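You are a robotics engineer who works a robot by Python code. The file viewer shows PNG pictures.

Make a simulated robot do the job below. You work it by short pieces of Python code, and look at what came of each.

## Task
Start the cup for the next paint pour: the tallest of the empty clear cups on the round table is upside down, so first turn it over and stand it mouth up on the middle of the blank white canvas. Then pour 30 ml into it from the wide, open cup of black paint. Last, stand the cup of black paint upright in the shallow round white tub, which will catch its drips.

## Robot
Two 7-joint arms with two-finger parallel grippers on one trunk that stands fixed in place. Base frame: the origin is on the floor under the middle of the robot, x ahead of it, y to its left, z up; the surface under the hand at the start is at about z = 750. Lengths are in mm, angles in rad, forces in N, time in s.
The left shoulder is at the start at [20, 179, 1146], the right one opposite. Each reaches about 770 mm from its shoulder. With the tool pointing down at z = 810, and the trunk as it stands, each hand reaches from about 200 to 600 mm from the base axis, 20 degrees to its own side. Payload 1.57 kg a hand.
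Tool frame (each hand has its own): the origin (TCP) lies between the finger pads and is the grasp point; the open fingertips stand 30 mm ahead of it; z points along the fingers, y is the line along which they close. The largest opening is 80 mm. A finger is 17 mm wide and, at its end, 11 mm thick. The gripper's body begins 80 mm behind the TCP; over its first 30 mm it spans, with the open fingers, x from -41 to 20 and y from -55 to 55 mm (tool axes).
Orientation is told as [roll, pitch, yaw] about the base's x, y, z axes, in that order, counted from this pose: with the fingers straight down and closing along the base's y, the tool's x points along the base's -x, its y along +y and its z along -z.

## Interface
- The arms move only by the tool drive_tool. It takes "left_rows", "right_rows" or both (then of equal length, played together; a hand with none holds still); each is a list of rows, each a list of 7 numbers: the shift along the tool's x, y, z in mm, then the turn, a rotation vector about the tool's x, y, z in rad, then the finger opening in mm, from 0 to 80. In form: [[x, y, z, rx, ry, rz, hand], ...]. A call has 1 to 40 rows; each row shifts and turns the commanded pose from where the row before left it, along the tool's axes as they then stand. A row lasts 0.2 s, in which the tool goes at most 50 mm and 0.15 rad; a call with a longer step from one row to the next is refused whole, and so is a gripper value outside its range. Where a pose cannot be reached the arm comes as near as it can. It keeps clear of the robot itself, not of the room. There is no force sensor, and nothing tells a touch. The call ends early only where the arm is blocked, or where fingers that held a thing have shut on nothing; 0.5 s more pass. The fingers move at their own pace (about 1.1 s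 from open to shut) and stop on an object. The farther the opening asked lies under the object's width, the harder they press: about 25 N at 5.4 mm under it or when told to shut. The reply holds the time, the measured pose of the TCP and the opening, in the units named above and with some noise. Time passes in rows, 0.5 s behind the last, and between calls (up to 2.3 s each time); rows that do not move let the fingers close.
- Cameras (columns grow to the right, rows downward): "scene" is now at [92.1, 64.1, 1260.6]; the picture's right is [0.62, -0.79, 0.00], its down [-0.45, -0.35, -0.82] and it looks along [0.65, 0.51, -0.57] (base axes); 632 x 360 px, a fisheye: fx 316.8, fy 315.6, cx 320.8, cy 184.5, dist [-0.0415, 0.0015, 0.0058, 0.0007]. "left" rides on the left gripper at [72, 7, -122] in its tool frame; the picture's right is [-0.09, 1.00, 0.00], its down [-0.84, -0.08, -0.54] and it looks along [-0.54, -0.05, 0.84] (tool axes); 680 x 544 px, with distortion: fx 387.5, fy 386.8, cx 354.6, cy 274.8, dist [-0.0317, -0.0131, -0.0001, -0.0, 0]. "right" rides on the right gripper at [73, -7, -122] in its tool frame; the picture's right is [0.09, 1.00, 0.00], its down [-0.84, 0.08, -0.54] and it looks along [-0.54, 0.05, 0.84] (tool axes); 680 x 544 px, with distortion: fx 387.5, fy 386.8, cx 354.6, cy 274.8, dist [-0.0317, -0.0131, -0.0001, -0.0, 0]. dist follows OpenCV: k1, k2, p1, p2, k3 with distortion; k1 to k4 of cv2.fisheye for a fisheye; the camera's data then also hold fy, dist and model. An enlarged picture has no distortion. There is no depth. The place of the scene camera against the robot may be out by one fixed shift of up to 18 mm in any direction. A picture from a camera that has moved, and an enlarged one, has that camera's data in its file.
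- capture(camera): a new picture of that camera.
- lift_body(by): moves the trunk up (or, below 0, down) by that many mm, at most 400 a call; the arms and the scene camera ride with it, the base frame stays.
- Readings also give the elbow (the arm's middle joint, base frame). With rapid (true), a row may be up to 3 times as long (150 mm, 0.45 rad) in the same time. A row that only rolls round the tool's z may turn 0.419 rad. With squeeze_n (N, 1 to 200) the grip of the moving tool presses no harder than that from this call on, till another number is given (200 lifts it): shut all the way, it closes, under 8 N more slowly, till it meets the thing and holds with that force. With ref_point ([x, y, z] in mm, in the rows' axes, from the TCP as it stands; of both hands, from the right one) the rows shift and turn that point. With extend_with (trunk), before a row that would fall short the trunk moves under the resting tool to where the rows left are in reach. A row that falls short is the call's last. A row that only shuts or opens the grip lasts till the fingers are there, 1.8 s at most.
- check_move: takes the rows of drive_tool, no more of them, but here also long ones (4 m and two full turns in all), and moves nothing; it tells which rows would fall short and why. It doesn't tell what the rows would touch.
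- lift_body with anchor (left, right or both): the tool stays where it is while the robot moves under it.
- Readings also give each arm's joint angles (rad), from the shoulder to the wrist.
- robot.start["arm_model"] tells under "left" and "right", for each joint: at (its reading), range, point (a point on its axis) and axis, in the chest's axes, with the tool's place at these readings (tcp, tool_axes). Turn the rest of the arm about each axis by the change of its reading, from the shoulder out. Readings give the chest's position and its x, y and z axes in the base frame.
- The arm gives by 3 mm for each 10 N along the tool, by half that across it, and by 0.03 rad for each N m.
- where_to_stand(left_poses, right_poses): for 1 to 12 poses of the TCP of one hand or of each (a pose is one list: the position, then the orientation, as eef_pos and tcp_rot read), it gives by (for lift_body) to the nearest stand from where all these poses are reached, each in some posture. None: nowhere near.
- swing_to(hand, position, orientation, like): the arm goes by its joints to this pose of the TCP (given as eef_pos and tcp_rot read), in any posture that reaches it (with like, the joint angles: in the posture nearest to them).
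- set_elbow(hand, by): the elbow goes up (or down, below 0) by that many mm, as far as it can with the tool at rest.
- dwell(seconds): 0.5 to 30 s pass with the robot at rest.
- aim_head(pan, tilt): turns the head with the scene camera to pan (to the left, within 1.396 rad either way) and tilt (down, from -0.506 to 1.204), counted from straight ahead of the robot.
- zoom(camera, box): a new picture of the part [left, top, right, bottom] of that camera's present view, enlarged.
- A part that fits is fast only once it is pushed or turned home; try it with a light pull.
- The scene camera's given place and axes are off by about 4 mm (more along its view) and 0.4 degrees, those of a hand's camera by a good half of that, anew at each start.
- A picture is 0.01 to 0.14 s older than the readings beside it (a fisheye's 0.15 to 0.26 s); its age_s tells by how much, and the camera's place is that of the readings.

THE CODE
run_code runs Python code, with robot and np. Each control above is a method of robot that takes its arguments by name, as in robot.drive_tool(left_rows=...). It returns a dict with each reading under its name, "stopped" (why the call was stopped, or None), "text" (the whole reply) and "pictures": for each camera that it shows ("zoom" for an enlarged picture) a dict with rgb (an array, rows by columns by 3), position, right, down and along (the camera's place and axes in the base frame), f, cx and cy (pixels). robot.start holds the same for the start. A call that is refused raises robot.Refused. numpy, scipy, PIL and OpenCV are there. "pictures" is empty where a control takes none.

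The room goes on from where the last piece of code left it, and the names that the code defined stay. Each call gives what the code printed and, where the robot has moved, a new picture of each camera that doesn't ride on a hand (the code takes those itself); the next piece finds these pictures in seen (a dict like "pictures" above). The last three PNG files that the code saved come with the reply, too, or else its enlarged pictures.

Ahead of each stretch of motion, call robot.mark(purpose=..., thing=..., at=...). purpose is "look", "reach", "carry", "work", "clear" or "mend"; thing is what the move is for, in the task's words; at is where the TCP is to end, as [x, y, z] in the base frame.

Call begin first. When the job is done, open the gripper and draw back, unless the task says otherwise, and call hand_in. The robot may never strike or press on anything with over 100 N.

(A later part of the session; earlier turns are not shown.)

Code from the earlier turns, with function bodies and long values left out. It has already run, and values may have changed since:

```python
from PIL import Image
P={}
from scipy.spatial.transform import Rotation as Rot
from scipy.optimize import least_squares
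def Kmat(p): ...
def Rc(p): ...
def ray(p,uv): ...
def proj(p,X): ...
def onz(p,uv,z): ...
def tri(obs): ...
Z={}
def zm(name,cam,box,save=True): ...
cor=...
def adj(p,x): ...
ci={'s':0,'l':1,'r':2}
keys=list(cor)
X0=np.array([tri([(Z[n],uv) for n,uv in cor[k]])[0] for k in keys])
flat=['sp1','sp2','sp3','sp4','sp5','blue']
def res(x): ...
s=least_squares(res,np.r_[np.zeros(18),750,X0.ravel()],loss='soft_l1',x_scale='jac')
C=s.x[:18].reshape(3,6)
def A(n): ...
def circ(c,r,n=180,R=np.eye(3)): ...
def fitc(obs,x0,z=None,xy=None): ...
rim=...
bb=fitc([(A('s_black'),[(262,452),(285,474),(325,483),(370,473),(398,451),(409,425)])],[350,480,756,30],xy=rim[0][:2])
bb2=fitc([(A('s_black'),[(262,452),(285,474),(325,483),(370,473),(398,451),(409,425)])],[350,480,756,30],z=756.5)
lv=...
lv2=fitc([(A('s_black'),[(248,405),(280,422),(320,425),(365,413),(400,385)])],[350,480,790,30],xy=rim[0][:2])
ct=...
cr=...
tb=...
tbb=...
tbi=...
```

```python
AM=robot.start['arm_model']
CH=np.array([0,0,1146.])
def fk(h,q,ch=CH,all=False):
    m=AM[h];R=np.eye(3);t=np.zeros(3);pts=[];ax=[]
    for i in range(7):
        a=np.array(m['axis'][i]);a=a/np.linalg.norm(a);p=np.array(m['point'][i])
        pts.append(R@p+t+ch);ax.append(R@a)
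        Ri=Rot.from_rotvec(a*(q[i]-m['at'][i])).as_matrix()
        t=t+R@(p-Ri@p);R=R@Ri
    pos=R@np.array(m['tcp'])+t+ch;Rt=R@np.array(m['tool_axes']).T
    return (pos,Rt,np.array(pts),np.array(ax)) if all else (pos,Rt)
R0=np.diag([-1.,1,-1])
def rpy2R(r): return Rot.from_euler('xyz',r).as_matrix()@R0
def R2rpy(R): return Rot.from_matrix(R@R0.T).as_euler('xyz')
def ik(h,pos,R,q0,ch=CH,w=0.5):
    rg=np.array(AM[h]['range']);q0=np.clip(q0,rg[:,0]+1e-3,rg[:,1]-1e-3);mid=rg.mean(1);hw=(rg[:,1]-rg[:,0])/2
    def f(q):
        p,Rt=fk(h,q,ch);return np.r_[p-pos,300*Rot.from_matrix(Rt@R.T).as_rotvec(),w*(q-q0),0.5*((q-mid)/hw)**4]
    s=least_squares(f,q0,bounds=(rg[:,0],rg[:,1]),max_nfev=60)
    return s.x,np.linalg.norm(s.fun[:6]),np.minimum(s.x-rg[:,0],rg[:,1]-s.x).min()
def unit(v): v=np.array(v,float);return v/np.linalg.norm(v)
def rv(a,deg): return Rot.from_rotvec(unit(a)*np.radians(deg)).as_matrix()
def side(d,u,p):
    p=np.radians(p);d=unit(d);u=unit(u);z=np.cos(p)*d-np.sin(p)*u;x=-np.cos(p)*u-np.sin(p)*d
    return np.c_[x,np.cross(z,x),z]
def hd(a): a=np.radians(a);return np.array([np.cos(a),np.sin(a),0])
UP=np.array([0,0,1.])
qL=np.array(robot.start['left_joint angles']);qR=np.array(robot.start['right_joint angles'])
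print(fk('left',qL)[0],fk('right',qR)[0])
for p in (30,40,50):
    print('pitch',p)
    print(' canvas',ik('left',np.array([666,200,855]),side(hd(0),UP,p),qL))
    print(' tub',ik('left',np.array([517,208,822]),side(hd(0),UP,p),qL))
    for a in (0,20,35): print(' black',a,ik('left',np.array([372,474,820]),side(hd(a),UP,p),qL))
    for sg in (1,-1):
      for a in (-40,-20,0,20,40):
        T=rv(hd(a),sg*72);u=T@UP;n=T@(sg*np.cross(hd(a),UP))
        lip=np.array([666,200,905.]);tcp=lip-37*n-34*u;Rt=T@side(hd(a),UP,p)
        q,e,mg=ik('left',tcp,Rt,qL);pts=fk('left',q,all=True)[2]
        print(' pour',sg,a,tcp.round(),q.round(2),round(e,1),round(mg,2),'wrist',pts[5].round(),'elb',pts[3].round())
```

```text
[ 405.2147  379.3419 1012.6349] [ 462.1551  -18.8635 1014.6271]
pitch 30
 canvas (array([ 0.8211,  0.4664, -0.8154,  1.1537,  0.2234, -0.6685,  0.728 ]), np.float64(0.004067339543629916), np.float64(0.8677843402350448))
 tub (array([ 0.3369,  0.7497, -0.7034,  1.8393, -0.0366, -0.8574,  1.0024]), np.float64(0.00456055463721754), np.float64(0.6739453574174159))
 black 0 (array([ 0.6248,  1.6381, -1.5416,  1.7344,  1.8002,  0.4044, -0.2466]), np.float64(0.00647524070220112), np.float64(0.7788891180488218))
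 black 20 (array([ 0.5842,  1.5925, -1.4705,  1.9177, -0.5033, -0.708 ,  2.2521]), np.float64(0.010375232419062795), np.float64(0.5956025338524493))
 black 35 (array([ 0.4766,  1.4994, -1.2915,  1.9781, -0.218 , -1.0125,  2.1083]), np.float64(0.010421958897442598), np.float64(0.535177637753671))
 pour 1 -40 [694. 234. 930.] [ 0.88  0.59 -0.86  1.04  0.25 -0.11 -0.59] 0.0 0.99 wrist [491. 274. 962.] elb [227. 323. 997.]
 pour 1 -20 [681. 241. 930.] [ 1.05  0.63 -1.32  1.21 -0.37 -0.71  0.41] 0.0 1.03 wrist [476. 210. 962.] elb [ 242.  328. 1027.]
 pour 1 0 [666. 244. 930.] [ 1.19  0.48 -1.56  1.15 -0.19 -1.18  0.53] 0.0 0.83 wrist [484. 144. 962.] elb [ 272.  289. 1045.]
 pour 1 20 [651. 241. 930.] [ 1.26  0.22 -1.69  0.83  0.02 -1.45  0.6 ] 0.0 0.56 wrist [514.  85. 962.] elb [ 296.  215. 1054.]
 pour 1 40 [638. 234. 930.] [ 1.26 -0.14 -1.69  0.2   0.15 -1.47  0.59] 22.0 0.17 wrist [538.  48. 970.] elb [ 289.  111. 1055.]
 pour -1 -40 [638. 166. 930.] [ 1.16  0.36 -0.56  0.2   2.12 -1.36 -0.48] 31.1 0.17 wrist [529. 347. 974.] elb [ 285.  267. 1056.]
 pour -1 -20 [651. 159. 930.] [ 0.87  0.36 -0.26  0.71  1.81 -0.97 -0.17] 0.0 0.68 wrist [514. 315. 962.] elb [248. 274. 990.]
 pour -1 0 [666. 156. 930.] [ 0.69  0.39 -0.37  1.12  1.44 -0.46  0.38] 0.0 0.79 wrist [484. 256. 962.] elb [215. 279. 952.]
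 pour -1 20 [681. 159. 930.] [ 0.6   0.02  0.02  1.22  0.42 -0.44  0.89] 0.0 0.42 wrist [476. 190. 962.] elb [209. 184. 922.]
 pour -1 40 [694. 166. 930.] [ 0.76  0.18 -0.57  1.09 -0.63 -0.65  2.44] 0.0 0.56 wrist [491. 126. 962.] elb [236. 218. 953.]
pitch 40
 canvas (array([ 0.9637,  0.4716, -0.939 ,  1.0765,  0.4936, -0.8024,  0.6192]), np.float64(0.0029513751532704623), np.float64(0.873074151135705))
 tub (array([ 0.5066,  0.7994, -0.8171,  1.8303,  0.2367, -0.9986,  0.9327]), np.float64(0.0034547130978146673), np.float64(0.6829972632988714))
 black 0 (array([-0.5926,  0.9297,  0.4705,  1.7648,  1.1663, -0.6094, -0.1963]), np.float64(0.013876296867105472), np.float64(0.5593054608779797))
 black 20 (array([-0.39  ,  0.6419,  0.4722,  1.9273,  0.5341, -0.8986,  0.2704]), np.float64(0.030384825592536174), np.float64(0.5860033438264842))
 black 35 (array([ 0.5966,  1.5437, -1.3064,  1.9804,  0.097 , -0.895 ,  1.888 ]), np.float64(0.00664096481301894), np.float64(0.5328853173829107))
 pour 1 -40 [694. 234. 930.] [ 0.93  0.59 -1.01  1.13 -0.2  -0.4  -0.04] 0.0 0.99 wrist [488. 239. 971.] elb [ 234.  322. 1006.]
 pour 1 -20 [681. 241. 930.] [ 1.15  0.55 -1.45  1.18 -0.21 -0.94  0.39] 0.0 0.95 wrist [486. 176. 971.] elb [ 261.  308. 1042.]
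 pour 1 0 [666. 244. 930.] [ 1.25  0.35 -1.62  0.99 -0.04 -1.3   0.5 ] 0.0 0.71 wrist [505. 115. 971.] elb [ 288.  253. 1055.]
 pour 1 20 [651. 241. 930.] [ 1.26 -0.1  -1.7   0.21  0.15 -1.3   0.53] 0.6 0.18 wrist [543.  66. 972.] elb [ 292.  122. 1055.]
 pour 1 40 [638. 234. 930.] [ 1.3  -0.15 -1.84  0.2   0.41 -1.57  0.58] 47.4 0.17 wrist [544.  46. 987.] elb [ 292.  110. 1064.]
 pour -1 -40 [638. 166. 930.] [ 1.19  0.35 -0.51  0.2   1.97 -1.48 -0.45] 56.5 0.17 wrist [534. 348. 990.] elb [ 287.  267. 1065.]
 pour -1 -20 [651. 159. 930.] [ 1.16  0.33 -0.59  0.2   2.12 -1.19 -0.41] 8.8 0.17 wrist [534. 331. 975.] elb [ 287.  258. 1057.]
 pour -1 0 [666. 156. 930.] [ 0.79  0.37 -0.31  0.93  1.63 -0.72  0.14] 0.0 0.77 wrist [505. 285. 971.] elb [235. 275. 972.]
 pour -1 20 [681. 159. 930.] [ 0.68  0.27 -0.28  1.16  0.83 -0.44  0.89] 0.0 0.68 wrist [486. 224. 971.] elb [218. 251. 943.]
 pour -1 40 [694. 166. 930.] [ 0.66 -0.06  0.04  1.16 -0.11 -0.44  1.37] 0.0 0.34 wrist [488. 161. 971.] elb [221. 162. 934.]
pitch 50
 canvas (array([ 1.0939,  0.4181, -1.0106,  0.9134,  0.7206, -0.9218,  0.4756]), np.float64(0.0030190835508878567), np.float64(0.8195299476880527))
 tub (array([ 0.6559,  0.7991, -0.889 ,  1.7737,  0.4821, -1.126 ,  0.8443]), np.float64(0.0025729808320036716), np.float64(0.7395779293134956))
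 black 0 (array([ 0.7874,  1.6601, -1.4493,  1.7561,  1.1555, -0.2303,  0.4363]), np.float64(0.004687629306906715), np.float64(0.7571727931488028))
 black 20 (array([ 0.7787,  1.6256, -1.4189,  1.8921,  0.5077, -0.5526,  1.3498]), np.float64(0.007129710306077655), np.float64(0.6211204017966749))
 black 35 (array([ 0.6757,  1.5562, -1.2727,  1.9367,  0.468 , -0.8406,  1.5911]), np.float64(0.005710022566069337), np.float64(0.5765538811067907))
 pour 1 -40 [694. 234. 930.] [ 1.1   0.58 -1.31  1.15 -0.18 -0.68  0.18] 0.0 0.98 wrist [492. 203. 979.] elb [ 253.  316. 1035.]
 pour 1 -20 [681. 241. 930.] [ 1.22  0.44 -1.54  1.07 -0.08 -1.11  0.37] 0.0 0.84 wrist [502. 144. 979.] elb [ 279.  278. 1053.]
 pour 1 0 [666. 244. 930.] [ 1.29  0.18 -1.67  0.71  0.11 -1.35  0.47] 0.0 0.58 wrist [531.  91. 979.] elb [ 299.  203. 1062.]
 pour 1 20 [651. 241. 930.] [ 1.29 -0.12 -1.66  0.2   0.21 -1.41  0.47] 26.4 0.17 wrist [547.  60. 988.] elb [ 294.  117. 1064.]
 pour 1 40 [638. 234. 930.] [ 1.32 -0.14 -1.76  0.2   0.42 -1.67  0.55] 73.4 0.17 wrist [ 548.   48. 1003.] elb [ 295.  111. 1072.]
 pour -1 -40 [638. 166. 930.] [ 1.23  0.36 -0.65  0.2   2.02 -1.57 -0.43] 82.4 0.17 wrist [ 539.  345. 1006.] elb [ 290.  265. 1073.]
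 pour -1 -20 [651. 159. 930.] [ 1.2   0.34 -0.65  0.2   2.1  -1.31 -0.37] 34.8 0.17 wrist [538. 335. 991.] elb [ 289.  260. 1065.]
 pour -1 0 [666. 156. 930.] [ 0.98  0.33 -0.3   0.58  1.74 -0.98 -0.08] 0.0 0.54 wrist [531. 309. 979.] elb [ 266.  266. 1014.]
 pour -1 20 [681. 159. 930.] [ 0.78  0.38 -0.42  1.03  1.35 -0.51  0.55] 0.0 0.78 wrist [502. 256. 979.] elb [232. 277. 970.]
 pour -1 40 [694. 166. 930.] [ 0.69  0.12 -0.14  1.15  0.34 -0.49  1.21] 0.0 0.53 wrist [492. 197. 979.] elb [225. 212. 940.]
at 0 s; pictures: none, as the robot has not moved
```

```python
from scipy.spatial.transform import Slerp, RotationSpline
def minrot(a,b):
    a=unit(a);b=unit(b);c=np.cross(a,b)
    if np.linalg.norm(c)<1e-9: return np.eye(3)
    return Rot.from_rotvec(unit(c)*np.arctan2(np.linalg.norm(c),a@b)).as_matrix()
def ang(Ra,Rb): return np.linalg.norm(Rot.from_matrix(Ra.T@Rb).as_rotvec())
def follow(h,poses,q,n=8):
    worst=9;emax=0;tot=0;out=[]
    for (p0,Ra),(p1,Rb) in zip(poses[:-1],poses[1:]):
        sl=Slerp([0,1],Rot.from_matrix([Ra,Rb]))
        for t in np.linspace(0,1,n+1)[1:]:
            q2,e,m=ik(h,p0+(p1-p0)*t,sl(t).as_matrix(),q);tot+=np.abs(q2-q).sum();q=q2;worst=min(worst,m);emax=max(emax,e)
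        out.append(q.round(2))
    return out,round(emax,1),round(worst,2),round(tot,1)
pL0=np.array([404.5,379.5,1012.8]);pR0=np.array([461.8,-19.5,1015.])
pick=np.array([472.5,57.5,854.])
for u in [(0,1,0),(0.3,0.95,0),(0.4,0.9,0.2)]:
  u=unit(u)
  for b in [np.array([450,70,990.])]:
    RR=minrot(-UP,u)@R0
    for roll in (-40,0,40):
        print('u',u,'roll',roll,'R',follow('right',[(pR0,R0),(pick,R0),(pick+[0,0,60],R0),(b-3*u,RR@rv(UP,roll))],qR)[0][-1],follow('right',[(pR0,R0),(pick,R0),(pick+[0,0,60],R0),(b-3*u,RR@rv(UP,roll))],qR)[1:])
    for dn in (0,30,50):
        d=rv(u,dn)@minrot(UP,u)@hd(0);RL=side(d,u,40);pl=b+60*u-10*RL[:,2]
        Rc_=side(hd(0),UP,40)
        print('   L',dn,d.round(2),follow('left',[(pL0,R0),(pl-70*d,RL),(pl,RL),(np.array([658,200,900.]),Rc_)],qL))
```

```text
u [0. 1. 0.] roll -40 R [ 0.54  0.22 -0.36  1.76 -1.57  1.17 -3.  ] (np.float64(69.7), np.float64(0.0), np.float64(8.9))
u [0. 1. 0.] roll 0 R [ 0.68  0.35 -0.62  1.44 -1.08  1.06 -2.84] (np.float64(0.0), np.float64(0.16), np.float64(7.2))
u [0. 1. 0.] roll 40 R [ 0.8   0.48 -0.88  1.44 -0.81  0.91 -2.27] (np.float64(0.0), np.float64(0.36), np.float64(6.2))
   L 0 [1. 0. 0.] ([array([ 0.8 ,  1.46, -1.48,  2.37,  1.72,  0.5 ,  0.92]), array([ 0.82,  1.3 , -1.33,  2.14,  1.72,  0.35,  1.01]), array([ 1.71,  0.44, -2.57,  1.02,  2.86,  0.04, -0.41])], np.float64(64.2), np.float64(0.0), np.float64(18.5))
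   L 30 [ 0.87  0.   -0.5 ] ([array([ 0.94,  1.52, -1.1 ,  2.45,  1.  , -0.35,  2.39]), array([ 0.8 ,  1.3 , -0.98,  2.19,  1.15, -0.38,  2.12]), array([ 1.24,  0.62, -1.38,  1.23,  0.68, -0.8 ,  0.88])], np.float64(0.0), np.float64(0.07), np.float64(13.5))
   L 50 [ 0.64  0.   -0.77] ([array([ 1.31,  1.36, -1.18,  2.25,  1.66, -0.77,  2.17]), array([ 1.18,  1.24, -1.22,  2.07,  1.6 , -0.68,  2.05]), array([ 1.31,  0.63, -1.52,  1.23,  0.72, -0.76,  0.96])], np.float64(0.0), np.float64(0.13), np.float64(10.8))
u [0.3011 0.9536 0.    ] roll -40 R [ 1.37  0.7  -1.84  1.76 -2.19 -0.38 -2.22] (np.float64(0.0), np.float64(0.36), np.float64(7.7))
u [0.3011 0.9536 0.    ] roll 0 R [ 0.58  0.5  -0.74  1.76 -1.27  0.56 -2.91] (np.float64(0.0), np.float64(0.09), np.float64(8.4))
u [0.3011 0.9536 0.    ] roll 40 R [ 0.67  0.57 -0.87  1.76 -1.12  0.46 -2.3 ] (np.float64(0.0), np.float64(0.36), np.float64(7.2))
   L 0 [ 0.91 -0.29 -0.3 ] ([array([ 0.5 ,  1.45, -0.75,  2.12,  2.67, -0.39,  0.37]), array([ 0.42,  0.99, -0.44,  1.88,  1.98, -0.67,  0.86]), array([ 1.06,  0.57, -1.04,  1.23,  0.57, -0.9 ,  0.7 ])], np.float64(0.0), np.float64(0.17), np.float64(12.9))
   L 30 [ 0.64 -0.2  -0.74] ([array([ 1.29,  1.27, -1.17,  1.95,  2.11, -0.91,  1.48]), array([ 1.07,  1.08, -1.02,  1.76,  1.98, -0.93,  1.41]), array([ 1.25,  0.62, -1.4 ,  1.23,  0.69, -0.8 ,  0.9 ])], np.float64(0.0), np.float64(0.11), np.float64(9.4))
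   L 50 [ 0.36 -0.12 -0.92] ([array([ 1.58,  1.04, -1.36,  1.64,  2.18, -1.26,  1.7 ]), array([ 1.31,  0.94, -1.19,  1.54,  2.03, -1.24,  1.63]), array([ 1.31,  0.63, -1.52,  1.23,  0.72, -0.76,  0.96])], np.float64(0.0), np.float64(0.08), np.float64(9.2))
u [0.398  0.8955 0.199 ] roll -40 R [ 0.88  0.67 -1.35  1.75 -2.43 -0.34 -2.39] (np.float64(0.0), np.float64(0.36), np.float64(9.1))
u [0.398  0.8955 0.199 ] roll 0 R [ 1.09  0.69 -1.62  1.75 -2.05 -0.47 -1.96] (np.float64(0.0), np.float64(0.36), np.float64(7.8))
u [0.398  0.8955 0.199 ] roll 40 R [ 0.38  0.36 -0.59  1.75 -1.15  0.51 -2.64] (np.float64(0.0), np.float64(0.36), np.float64(8.6))
   L 0 [ 0.87 -0.3  -0.4 ] ([array([ 1.02,  1.39, -1.04,  2.07,  2.19, -0.65,  0.88]), array([ 0.89,  1.1 , -0.87,  1.83,  1.98, -0.76,  0.94]), array([ 1.18,  0.61, -1.27,  1.23,  0.65, -0.84,  0.83])], np.float64(0.0), np.float64(0.15), np.float64(9.0))
   L 30 [ 0.6  -0.09 -0.79] ([array([ 1.56,  1.1 , -1.3 ,  1.84,  2.01, -1.17,  1.57]), array([ 1.36,  0.98, -1.23,  1.67,  1.91, -1.14,  1.47]), array([ 1.31,  0.63, -1.5 ,  1.23,  0.72, -0.76,  0.95])], np.float64(0.0), np.float64(0.1), np.float64(8.3))
   L 50 [ 0.33  0.06 -0.94] ([array([ 1.79,  0.84, -1.52,  1.5 ,  2.13, -1.43,  1.72]), array([ 1.58,  0.81, -1.44,  1.43,  2.01, -1.39,  1.63]), array([ 1.37,  0.63, -1.62,  1.23,  0.74, -0.73,  1.01])], np.float64(0.0), np.float64(0.08), np.float64(8.6))
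at 0 s; pictures: none, as the robot has not moved
```

```python
from scipy.interpolate import CubicSpline, PchipInterpolator
cmd={'left':(pL0.copy(),R0.copy()),'right':(pR0.copy(),R0.copy())}; gap={'left':80.,'right':80.}
def torows(start,poses,gaps):
    rows=[];p,R=start
    if np.isscalar(gaps): gaps=[gaps]*len(poses)
    for (p1,R1),g in zip(poses,gaps):
        rows.append([float(v) for v in (*(R.T@(p1-p)),*Rot.from_matrix(R.T@R1).as_rotvec(),g)]);p,R=p1,R1
    return rows
def bez(ctrl,n=None,v=30,w=0.11,ease=(1,1)):
    """smooth path; ctrl poses are B-spline control poses (ends are met)"""
    from scipy.interpolate import BSpline
    k=min(2,len(ctrl)-1);m=len(ctrl)
    kn=np.r_[np.zeros(k),np.linspace(0,1,m-k+1),np.ones(k)]
    Q=[Rot.from_matrix(c[1]).as_quat() for c in ctrl]
    for i in range(1,m):
        if Q[i]@Q[i-1]<0: Q[i]=-Q[i]
    sp=BSpline(kn,np.array([c[0] for c in ctrl],float),k);sq=BSpline(kn,np.array(Q),k)
    t=np.linspace(0,1,600);Pp=sp(t);Rr=Rot.from_quat(sq(t))
    ds=np.maximum(np.linalg.norm(np.diff(Pp,axis=0),axis=1)/v,(Rr[:-1].inv()*Rr[1:]).magnitude()/w)+1e-9
    S=np.r_[0,np.cumsum(ds)]
    if n is None: n=int(np.ceil(S[-1]+1.2*(ease[0]+ease[1])))
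    i=np.arange(n)+.5;vel=np.ones(n)
    if ease[0]: vel=np.minimum(vel,i/(2.5*ease[0]))
    if ease[1]: vel=np.minimum(vel,(n-i)/(2.5*ease[1]))
    s=np.cumsum(vel)/vel.sum()*S[-1];tt=np.interp(s,S,t)
    return [(sp(a),Rot.from_quat(sq(a)).as_matrix()) for a in tt]
last=None
def meas(h,r=None):
    r=r or last; return np.array(r[h+'_eef_pos']),rpy2R(r[h+'_tcp_rot'])
def go(left=None,right=None,gl=None,gr=None,**kw):
    global last
    a={}
    for h,ps,g in (('left',left,gl),('right',right,gr)):
        if ps is None: continue
        g=gap[h] if g is None else g
        a[h+'_rows']=torows(cmd[h],ps,g)
    r=robot.drive_tool(**a,**kw);last=r
    for h,ps in (('left',left),('right',right)):
        if ps is None: continue
        cmd[h]=(np.array(ps[-1][0],float),ps[-1][1]);gap[h]=a[h+'_rows'][-1][6]
        p,R=meas(h,r)
        print(h,'at',p,'err',(p-cmd[h][0]).round(1),Rot.from_matrix(R@cmd[h][1].T).as_rotvec().round(3),'gap',r[h+'_finger_gap'],'q',r[h+'_joint angles'],'elbow',r[h+'_elbow'])
    print('t',r['time_s'],'stopped',r['stopped'],'chest',r['chest position'])
    return r
uH=unit([0.22,0.97,0.10]);bH=np.array([455,60,1000.])
Rpick=R0@rv(UP,50)
RRH=minrot(-UP,uH)@R0@rv(UP,90)
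dH=rv(uH,15)@minrot(UP,uH)@hd(0);RLH=side(dH,uH,40);pLH=bH+58*uH-10*RLH[:,2]
print(RRH,RLH,RRH[:,1]@RLH[:,1])
def camtop(a,p): return side(hd(a),UP,p)@rv(UP,180)
Rseq=[(pick+[0,0,70],Rpick),(pick,Rpick),(pick+[0,0,70],Rpick),(bH-3*uH,RRH),(bH-50*uH,RRH),(np.array([375,45,900.]),camtop(50,10))]
print(follow('right',[cmd['right']]+Rseq,qR))
print(robot.check_move(right_rows=torows(cmd['right'],Rseq,80))['text'])
T=rv(hd(-15),70)
Lseq=[(pLH-80*RLH[:,2],RLH),(pLH,RLH),(np.array([658,200,900.]),side(hd(0),UP,40)),(np.array([658,200,857.]),side(hd(0),UP,40)),(np.array([560,200,940.]),side(hd(0),UP,40)),(np.array([370,330,990.]),side(hd(10),UP,40)),(np.array([320,455,900.]),side(hd(20),UP,40)),(np.array([365,471,818.]),side(hd(20),UP,40)),(np.array([365,440,1000.]),side(hd(20),UP,40)),(np.array([560,240,1010.]),side(hd(-10),UP,40)),(np.array([670,245,930.]),T@side(hd(-15),UP,40)),(np.array([600,230,980.]),side(hd(-10),UP,40)),(np.array([510,208,821.]),side(hd(0),UP,40))]
o=follow('left',[cmd['left']]+Lseq,qL);print(np.array(o[0]),o[1:])
print(robot.check_move(left_rows=torows(cmd['left'],Lseq,80))['text'])
```

```text
[[-0.2373  0.9462  0.2201]
 [-0.0462 -0.2373  0.9703]
 [ 0.9703  0.2201  0.1   ]] [[-0.7298 -0.4349  0.5274]
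 [-0.6468  0.1894 -0.7388]
 [ 0.2214 -0.8803 -0.4195]] -0.6502103916043406
([array([ 1.66,  0.02, -1.78,  1.07, -1.39,  1.43, -1.24]), array([ 1.48,  0.  , -1.74,  1.01, -1.55,  1.38, -1.25]), array([ 1.63,  0.02, -1.72,  1.07, -1.45,  1.47, -1.23]), array([ 0.67,  0.55, -0.83,  1.64, -0.79,  0.6 , -1.65]), array([ 0.57,  0.63, -0.72,  1.69, -0.77,  0.7 , -1.67]), array([ 0.77,  0.81, -1.52,  2.17, -0.61, -0.52, -1.64])], np.float64(0.0), np.float64(0.34), np.float64(13.2))
every row is in reach
[[ 1.06  1.48 -1.09  2.09  2.15 -0.55  1.11]
 [ 1.02  1.2  -1.09  2.    1.76 -0.52  1.41]
 [ 1.26  0.63 -1.42  1.23  0.69 -0.79  0.9 ]
 [ 1.14  0.58 -1.34  1.14  0.6  -0.73  0.89]
 [ 1.14  0.9  -1.25  1.83  0.58 -1.1   1.05]
 [ 1.06  1.74 -1.21  2.51  0.68 -1.02  1.27]
 [ 0.97  1.94 -1.6   2.27  0.17 -0.61  1.63]
 [ 0.81  1.64 -1.59  1.95 -0.09 -0.58  1.89]
 [ 0.79  1.96 -1.03  2.29  0.77 -0.74  1.27]
 [ 1.08  1.   -0.92  1.81  0.92 -1.08  0.57]
 [ 1.12  0.54 -1.39  1.22 -0.19 -1.05  0.36]
 [ 1.07  0.86 -0.94  1.61  0.87 -1.02  0.5 ]
 [ 0.6   0.87 -0.98  1.86  0.23 -0.98  1.07]] (np.float64(0.0), np.float64(0.0), np.float64(31.5))
every row is in reach
at 0 s; pictures: scene
```

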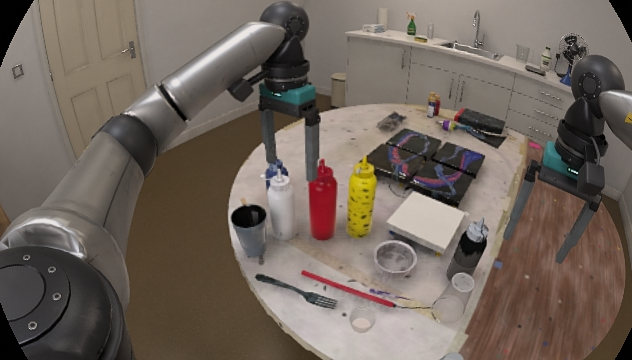

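```python
zm('l_black2','left',[422,12,556,146])
zm('s_black2','scene',[222,200,282,262])
zm('s_clear2','scene',[424,268,484,328]);
```

```text
l_black2 (545, 680, 3) {'position': array([ 333.8,  386.7, 1133.5]), 'right': array([0.0932, 0.9957, 0.0001]), 'down': array([ 0.8367, -0.0784,  0.5419]), 'along': array([ 0.5396, -0.0504, -0.8404]), 'f': 1482.6, 'cx': -188.1, 'cy': 1041.0, 'age_s': 0.031}
s_black2 (632, 632, 3) {'position': array([  92.1,   64.1, 1260.6]), 'right': array([ 0.6153, -0.7883,  0.    ]), 'down': array([-0.446 , -0.3481, -0.8246]), 'along': array([ 0.65  ,  0.5073, -0.5658]), 'f': 2357.6, 'cx': 852.5, 'cy': -50.7, 'age_s': 0.232}
s_clear2 (632, 632, 3) {'position': array([  92.1,   64.1, 1260.6]), 'right': array([ 0.6153, -0.7883,  0.    ]), 'down': array([-0.446 , -0.3481, -0.8246]), 'along': array([ 0.65  ,  0.5073, -0.5658]), 'f': 2234.7, 'cx': -781.0, 'cy': -624.7, 'age_s': 0.232}
at 0 s; pictures: l_black2.png, s_black2.png, s_clear2.png
```

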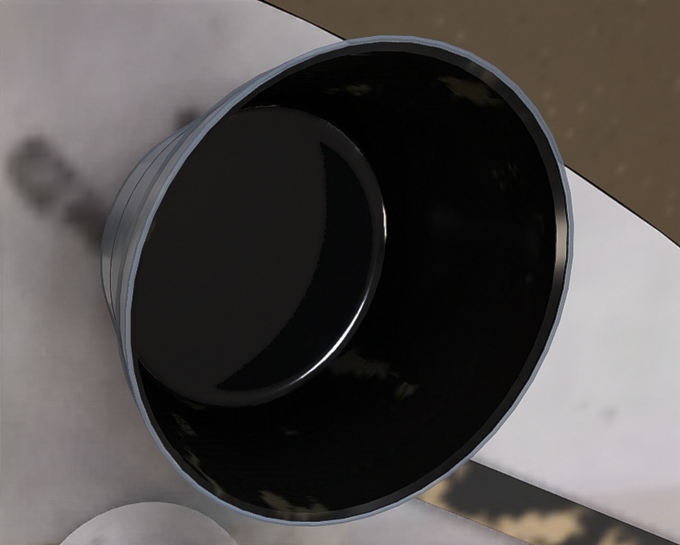

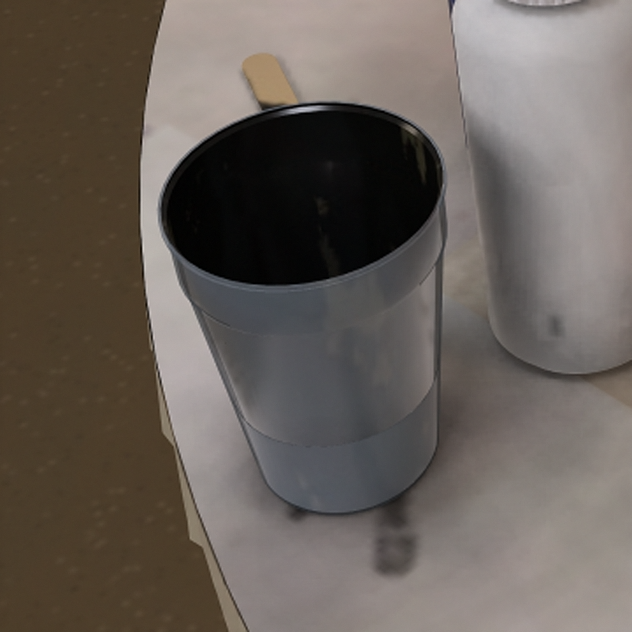

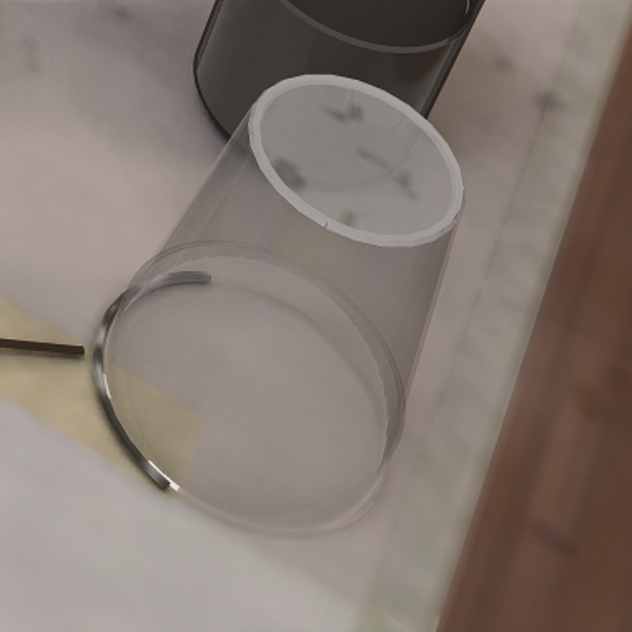

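```python
robot.mark(purpose='reach',thing='tallest empty clear cup',at=[472.5,57.5,854])
r=go(right=bez([cmd['right'],(pick+[0,0,120],R0@rv(UP,40)),(pick+[0,0,50],Rpick)],w=0.13),gr=72)
def cap(name,cam,scale=1):
    r=robot.capture(camera=cam);p=r['pictures'][cam];Z[name]=p
    im=Image.fromarray(p['rgb']);im=im.resize((int(im.width*scale),int(im.height*scale)),Image.LANCZOS);im.save(name+'.png');return p
def zat(name,cam,X,half,save=True):
    p=robot.capture(camera=cam)['pictures'][cam];u,v=proj(p,X)[0];H,W=p['rgb'].shape[:2]
    box=[int(max(0,u-half)),int(max(0,v-half)),int(min(W,u+half)),int(min(H,v+half))]
    r=robot.zoom(camera=cam,box=box);p=r['pictures']['zoom'];Z[name]=p
    if save: Image.fromarray(p['rgb']).save(name+'.png')
    return p
cap('r1','right');zat('r1z','right',[472.5,57.5,830],95);print(Z['r1z']['position'],Z['r1z']['f'])
```

```text
right at [472.7  58.  903.5] err [ 0.2  0.5 -0.5] [ 0.003 -0.002 -0.006] gap 72.1 q [1.478, 0.026, -1.532, 1.059, -1.667, 1.555, -1.232] elbow [309.9, -156.9, 1118.1]
t 2.5 stopped None chest [0.7, -0.5, 1145.8]
[ 421.2  109.  1024.8] 1099.5
at 3 s; pictures: scene, r1.png, r1z.png
```

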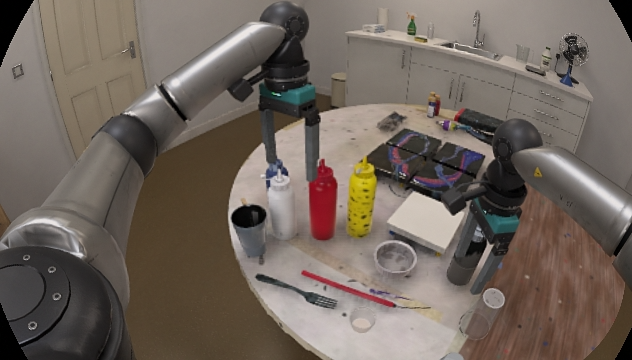

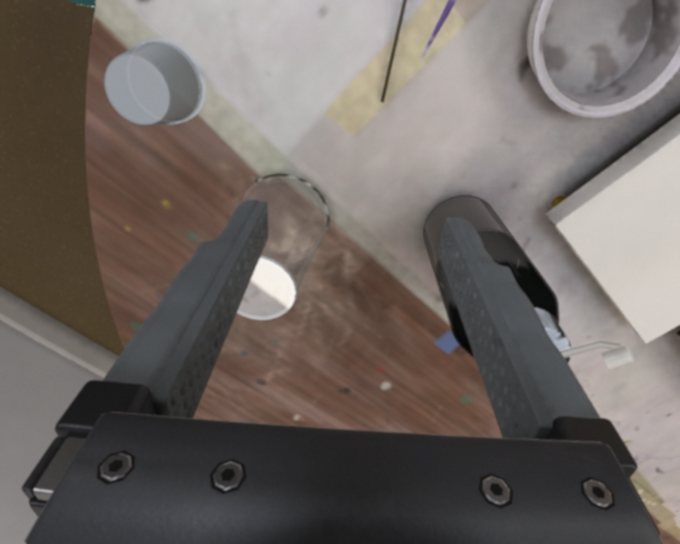

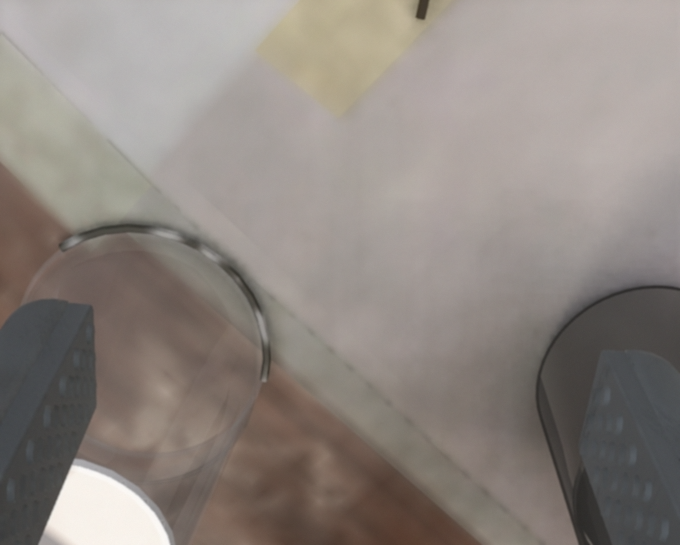

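```python
zat('r2z','right',[432,5,810],95);zat('s2z','scene',[432,5,800],32);cap('l2','left',1.5)
for n in ('r2z','s2z'): print({k:v for k,v in Z[n].items() if k!='rgb'})
```

```text
{'position': array([ 421.2,  109. , 1024.8]), 'right': array([0.7071, 0.7072, 0.0007]), 'down': array([ 0.5952, -0.5955,  0.5396]), 'along': array([ 0.382 , -0.3811, -0.842 ]), 'f': 1088.5, 'cx': 665.1, 'cy': 507.6, 'age_s': 0.051}
{'position': array([  92.1,   64. , 1260.6]), 'right': array([ 0.6156, -0.7881, -0.0001]), 'down': array([-0.4458, -0.3481, -0.8246]), 'along': array([ 0.6498,  0.5077, -0.5656]), 'f': 1795.1, 'cx': -732.4, 'cy': -706.8, 'age_s': 0.229}
at 3 s; pictures: r2z.png, s2z.png, l2.png
```

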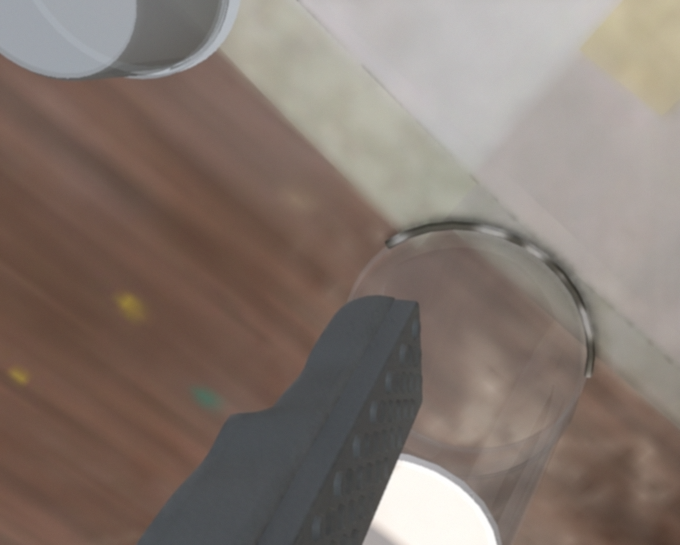

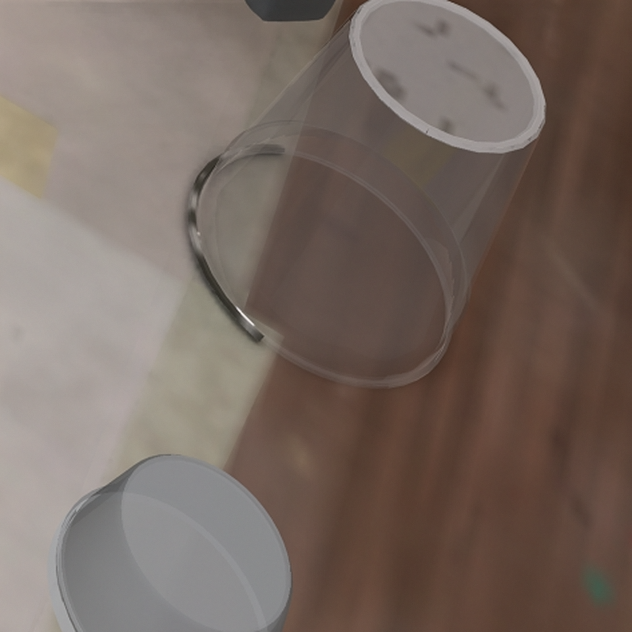

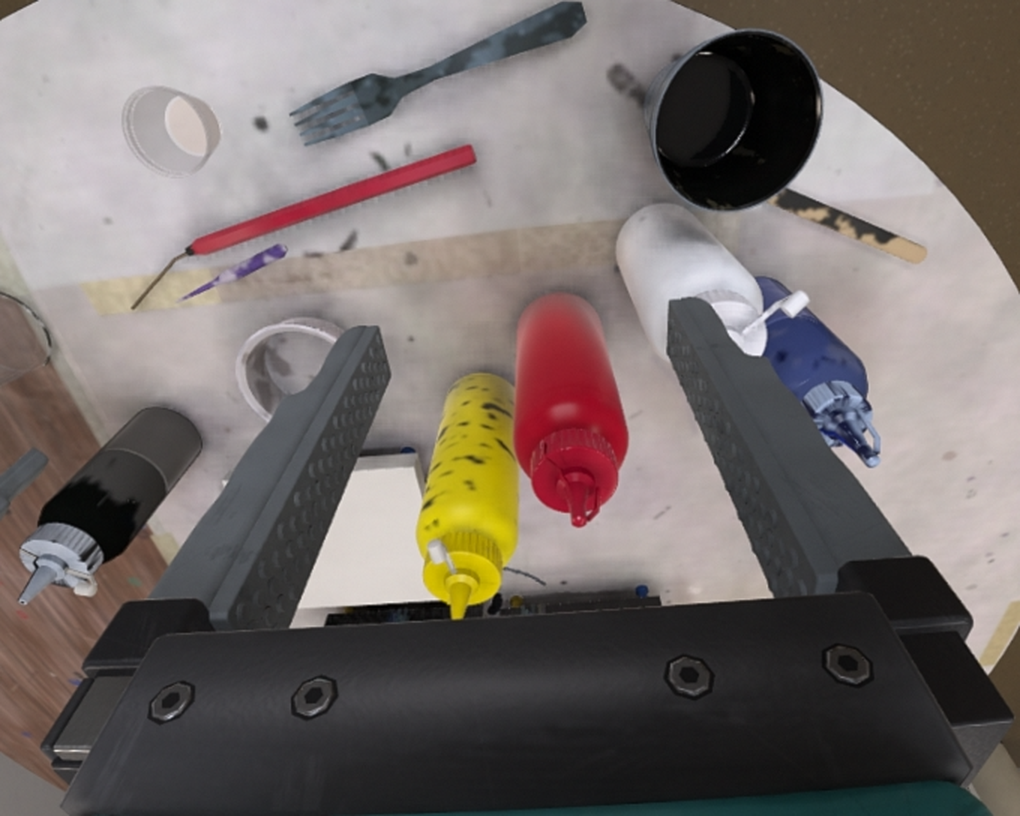

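```python
Rs0={k:Rc(Z[k.upper()]) for k in 'slr'}
CC={k:np.r_[Rs0[k]@C[ci[k],:3],Rs0[k]@C[ci[k],3:]] for k in 'slr'}
def adjc(p,x):
    R=Rc(p);return adj(p,np.r_[R.T@x[:3],R.T@x[3:]])
def A(n): return adjc(Z[n],CC[n[0].lower()])
cor['wire']=[('r_clear',(455,187)),('s_clear',(110,232)),('l2',(88.5,205)),('r1z',(420.5,18))]
cor['pip'].append(('r1',(423,54)))
cor['sp2'].append(('r1',(323,12)))
cor['cnr']=[('r1',(555,222)),('s_canvas',(329,342))]
cor['cfr']=[('r1',(645,343)),('s_canvas',(411,190)),('R',(449.5,371))]
cor['wsp']=[('r1',(386,385.5)),('s_near',(401,215)),('R',(283,288))]
cor['gsp']=[('r2z',(206,399)),('s_near',(353,444)),('R',(290.3,72))]
cor['ysp']=[('r2z',(130,305)),('s_near',(331,473)),('R',(301.5,35.5))]
flat+=['wsp','gsp','ysp']
def bundle():
    global CC,ZT,PT
    keys=list(cor);X0=np.array([tri([(A(n),uv) for n,uv in cor[k]])[0] for k in keys])
    def res(x):
        r=[];C=x[:18].reshape(3,6);zt=x[18];X=x[19:].reshape(-1,3);cache={}
        for k,Xi in zip(keys,X):
            for n,uv in cor[k]:
                if n not in cache: cache[n]=adjc(Z[n],C[ci[n[0].lower()]])
                r+=list((proj(cache[n],Xi)[0]-uv)/(0.6+Z[n]['f']*0.001))
            if k in flat: r.append((Xi[2]-zt)/0.5)
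        r+=list(C[0,:3]/10)+list(C[0,3:]/0.007)
        for i in (1,2): r+=list(C[i,:3]/2)+list(C[i,3:]/0.004)
        return np.array(r)
    s=least_squares(res,np.r_[CC['s'],CC['l'],CC['r'],756,X0.ravel()],loss='soft_l1',x_scale='jac')
    C=s.x[:18].reshape(3,6);CC=dict(zip('slr',C));ZT=s.x[18];PT=dict(zip(keys,s.x[19:].reshape(-1,3).round(1)))
    print(C,ZT,np.abs(s.fun).max(),s.fun.std())
bundle();print(PT)
print(fitc([(A('s2z'),[(350,35),(365,80),(400,120),(450,147),(490,153),(530,140),(546,105),(530,60),(495,22),(460,3)]),(A('r2z'),[(402,454),(445,467),(480,497),(498,535)]),(A('r1'),[(296,295),(285,313),(262,320),(240,314)])],[440,0,851,21.4]))
print(fitc([(A('s2z'),[(186,215),(200,275),(258,343),(320,378),(380,389),(425,375)]),(A('r2z'),[(388,238),(450,220),(520,234),(570,275),(594,340)])],[440,0,757,35],z=ZT+1.5))
```

```text
[[-3.2993 -0.5919 -4.237  -0.0075 -0.0041 -0.0016]
 [ 0.6195 -0.0442 -0.9352 -0.0001 -0.0011  0.0014]
 [-0.2545  0.3774  1.4687 -0.0008 -0.0033 -0.0019]] 754.718327788454 3.2893325553575927 0.5036640428053154
{'wire': array([461.7,  92. , 757. ]), 'pip': array([460.2, 126.5, 758. ]), 'sp1': array([356.8, 222.4, 754.7]), 'sp2': array([401.5, 101.2, 754.7]), 'sp3': array([505.7, 283.6, 754.9]), 'sp4': array([447.6, 296.1, 754.7]), 'btip': array([567.4,  71.9, 925.2]), 'blue': array([657.9,  -5.8, 754.7]), 'cnl': array([593.2, 275. , 791.9]), 'sp5': array([353.2, 435. , 754.8]), 'stick': array([476.4, 638. , 758. ]), 'rtip': array([508.4, 391. , 951.5]), 'rimend': array([441.2,  63.9, 756.8]), 'wcap': array([432.8, 485.5, 912.5]), 'cnr': array([596.2, 125.4, 784.1]), 'cfr': array([741.4, 124.9, 793. ]), 'wsp': array([660.8, -87.3, 754.7]), 'gsp': array([428.4, -79.3, 754.7]), 'ysp': array([399.4, -69.7, 754.7])}
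(array([462.2,  -7.2, 859.6,  21.6]), np.float64(2.11))
(array([466.2,  -7.6, 756.2,  30.2]), np.float64(2.03))
at 3 s; pictures: none, as the robot has not moved
```

```python
print(fitc([(A('s2z'),[(350,35),(365,80),(400,120),(450,147),(490,153),(530,140),(546,105),(530,60),(495,22),(460,3)])],[440,0,851,21.4],z=850))
print(fitc([(A('r2z'),[(402,454),(445,467),(480,497),(498,535)]),(A('r1'),[(296,295),(285,313),(262,320),(240,314)])],[440,0,851,21.4],z=850))
print(fitc([(A('s2z'),[(186,215),(200,275),(258,343),(320,378),(380,389),(425,375)])],[440,0,757,35],z=ZT+1.5))
print(fitc([(A('r2z'),[(388,238),(450,220),(520,234),(570,275),(594,340)])],[440,0,757,35],z=ZT+1.5))
zat('r3z','right',[465,-5,810],95);zat('s3z','scene',[465,-5,800],32);cap('r3','right',2);
```

```text
(array([469.7,  -6.5, 850. ,  22.2]), np.float64(0.51))
(array([469. , -15.6, 850. ,  21.7]), np.float64(0.2))
(array([468.3,  -5.4, 756.2,  33.1]), np.float64(0.16))
(array([468.9, -14.1, 756.2,  33.4]), np.float64(0.11))
at 3 s; pictures: r3z.png, s3z.png, r3.png
```

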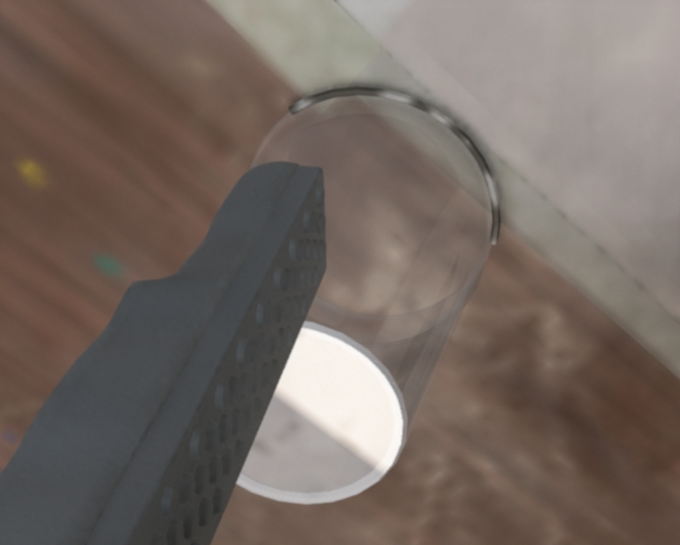

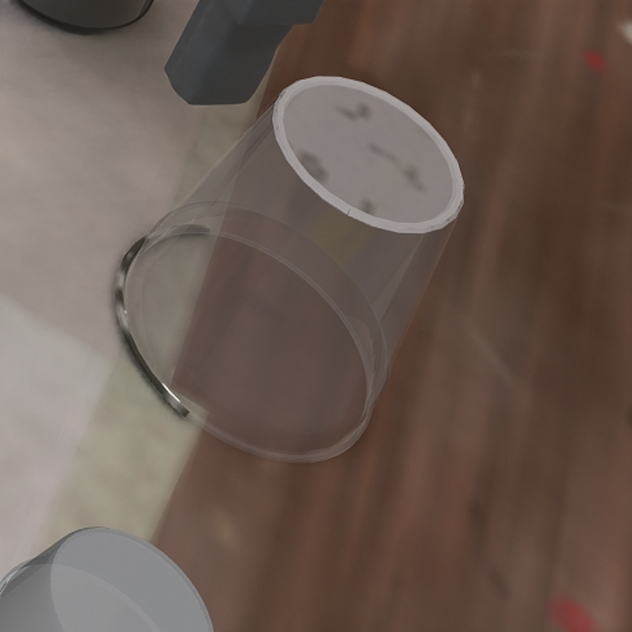

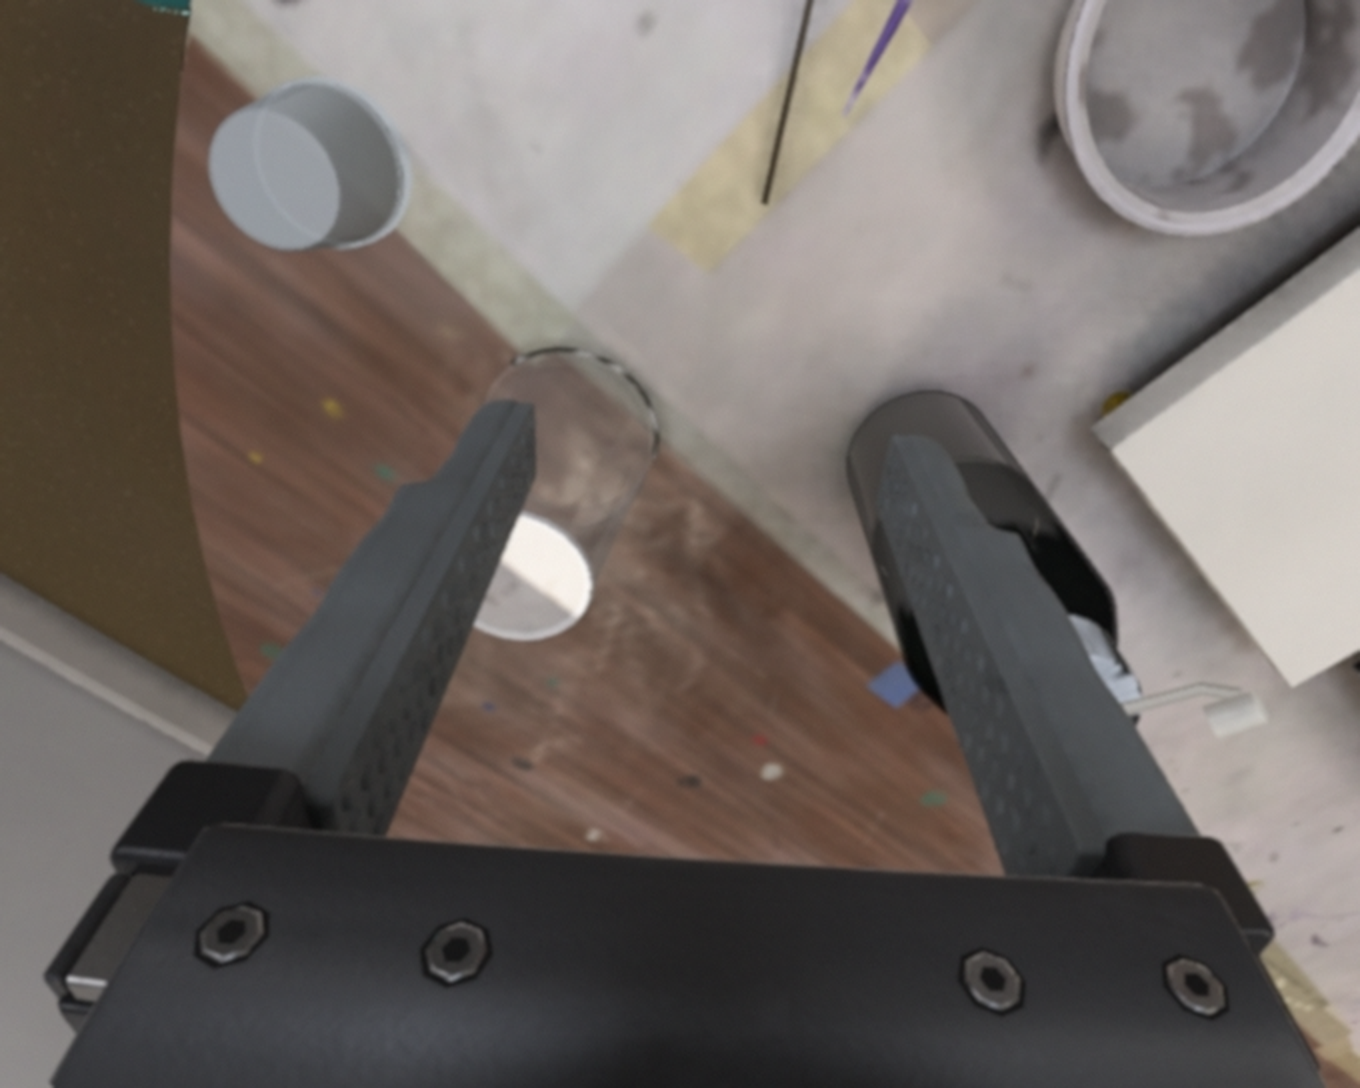

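```python
last=robot.dwell(seconds=1.0)
zat('r4z','right',[465,-20,810],95);zat('s4z','scene',[465,-20,800],32);
```

```text
at 4 s; pictures: scene, r4z.png, s4z.png
```

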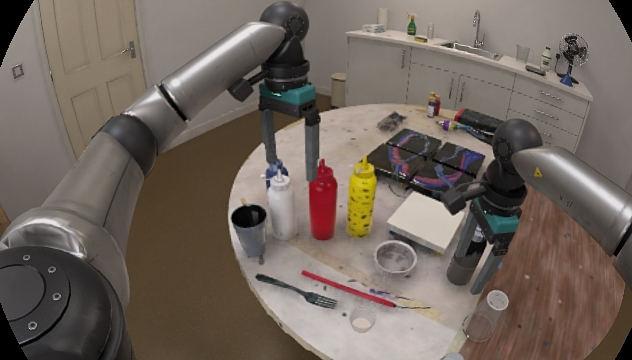

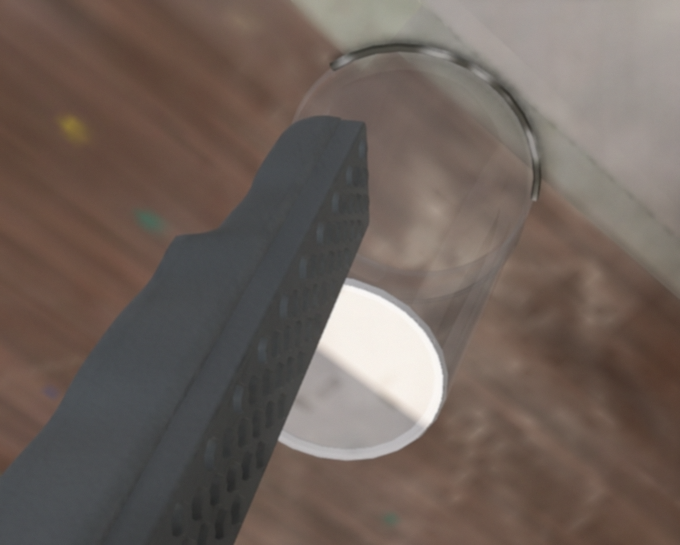

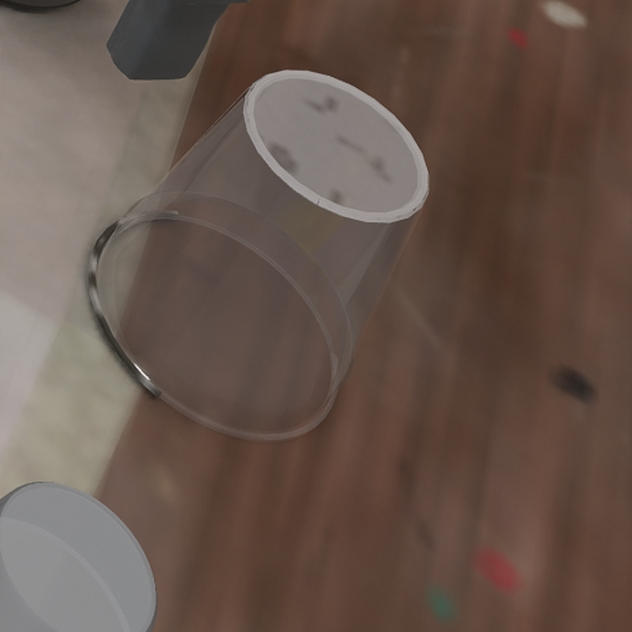

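```python
o1=(A('s4z'),[(244,108),(256,80),(290,70),(340,82),(390,113),(420,150),(428,185),(415,212),(380,223),(330,211),(280,178),(252,140)])
o2=(A('r4z'),[(347,279),(390,292),(425,322),(447,380),(438,417),(400,449),(350,461),(310,456),(280,441)])
print(fitc([o1],[469,-15,851,21.4],z=850),fitc([o2],[469,-15,851,21.4],z=850),fitc([o1,o2],[469,-15,851,21.4]))
o1=(A('s4z'),[(86,275),(98,325),(152,395),(215,430),(275,440),(320,425),(110,225)]);o2=(A('r4z'),[(331,62),(395,43),(460,56),(510,96),(538,150),(541,185)])
print(fitc([o1],[469,-15,757,33],z=756),fitc([o2],[469,-15,757,33],z=756),fitc([o1,o2],[469,-15,757,33]))
```

```text
(array([468.7, -14.8, 850. ,  21.5]), np.float64(0.15)) (array([469.1, -15.7, 850. ,  21.8]), np.float64(0.2)) (array([468.6, -15. , 850.5,  21.6]), np.float64(0.41))
(array([468.9, -13.7, 756. ,  33.4]), np.float64(0.24)) (array([469.2, -15.8, 756. ,  34.2]), np.float64(0.12)) (array([468.7, -14. , 756.5,  33.3]), np.float64(0.4))
at 4 s; pictures: none, as the robot has not moved
```

```python
pick=np.array([468.8,-15.7,853.5])
robot.mark(purpose='reach',thing='tallest empty clear cup',at=pick.tolist())
r=go(right=bez([cmd['right'],(pick+[0,0,52],Rpick),(pick+[0,0,30],Rpick),(pick,Rpick)],v=22))
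cap('r5','right',1.5);zat('s5z','scene',[469,-15,820],40);
```

```text
right at [469.  -15.5 854. ] err [0.2 0.2 0.5] [ 0.003 -0.002 -0.006] gap 72.1 q [1.393, 0.262, -1.574, 1.265, -1.719, 1.47, -1.253] elbow [304.9, -229.5, 1092.5]
t 5.5 stopped None chest [0.7, -0.6, 1145.8]
at 6 s; pictures: scene, r5.png, s5z.png
```

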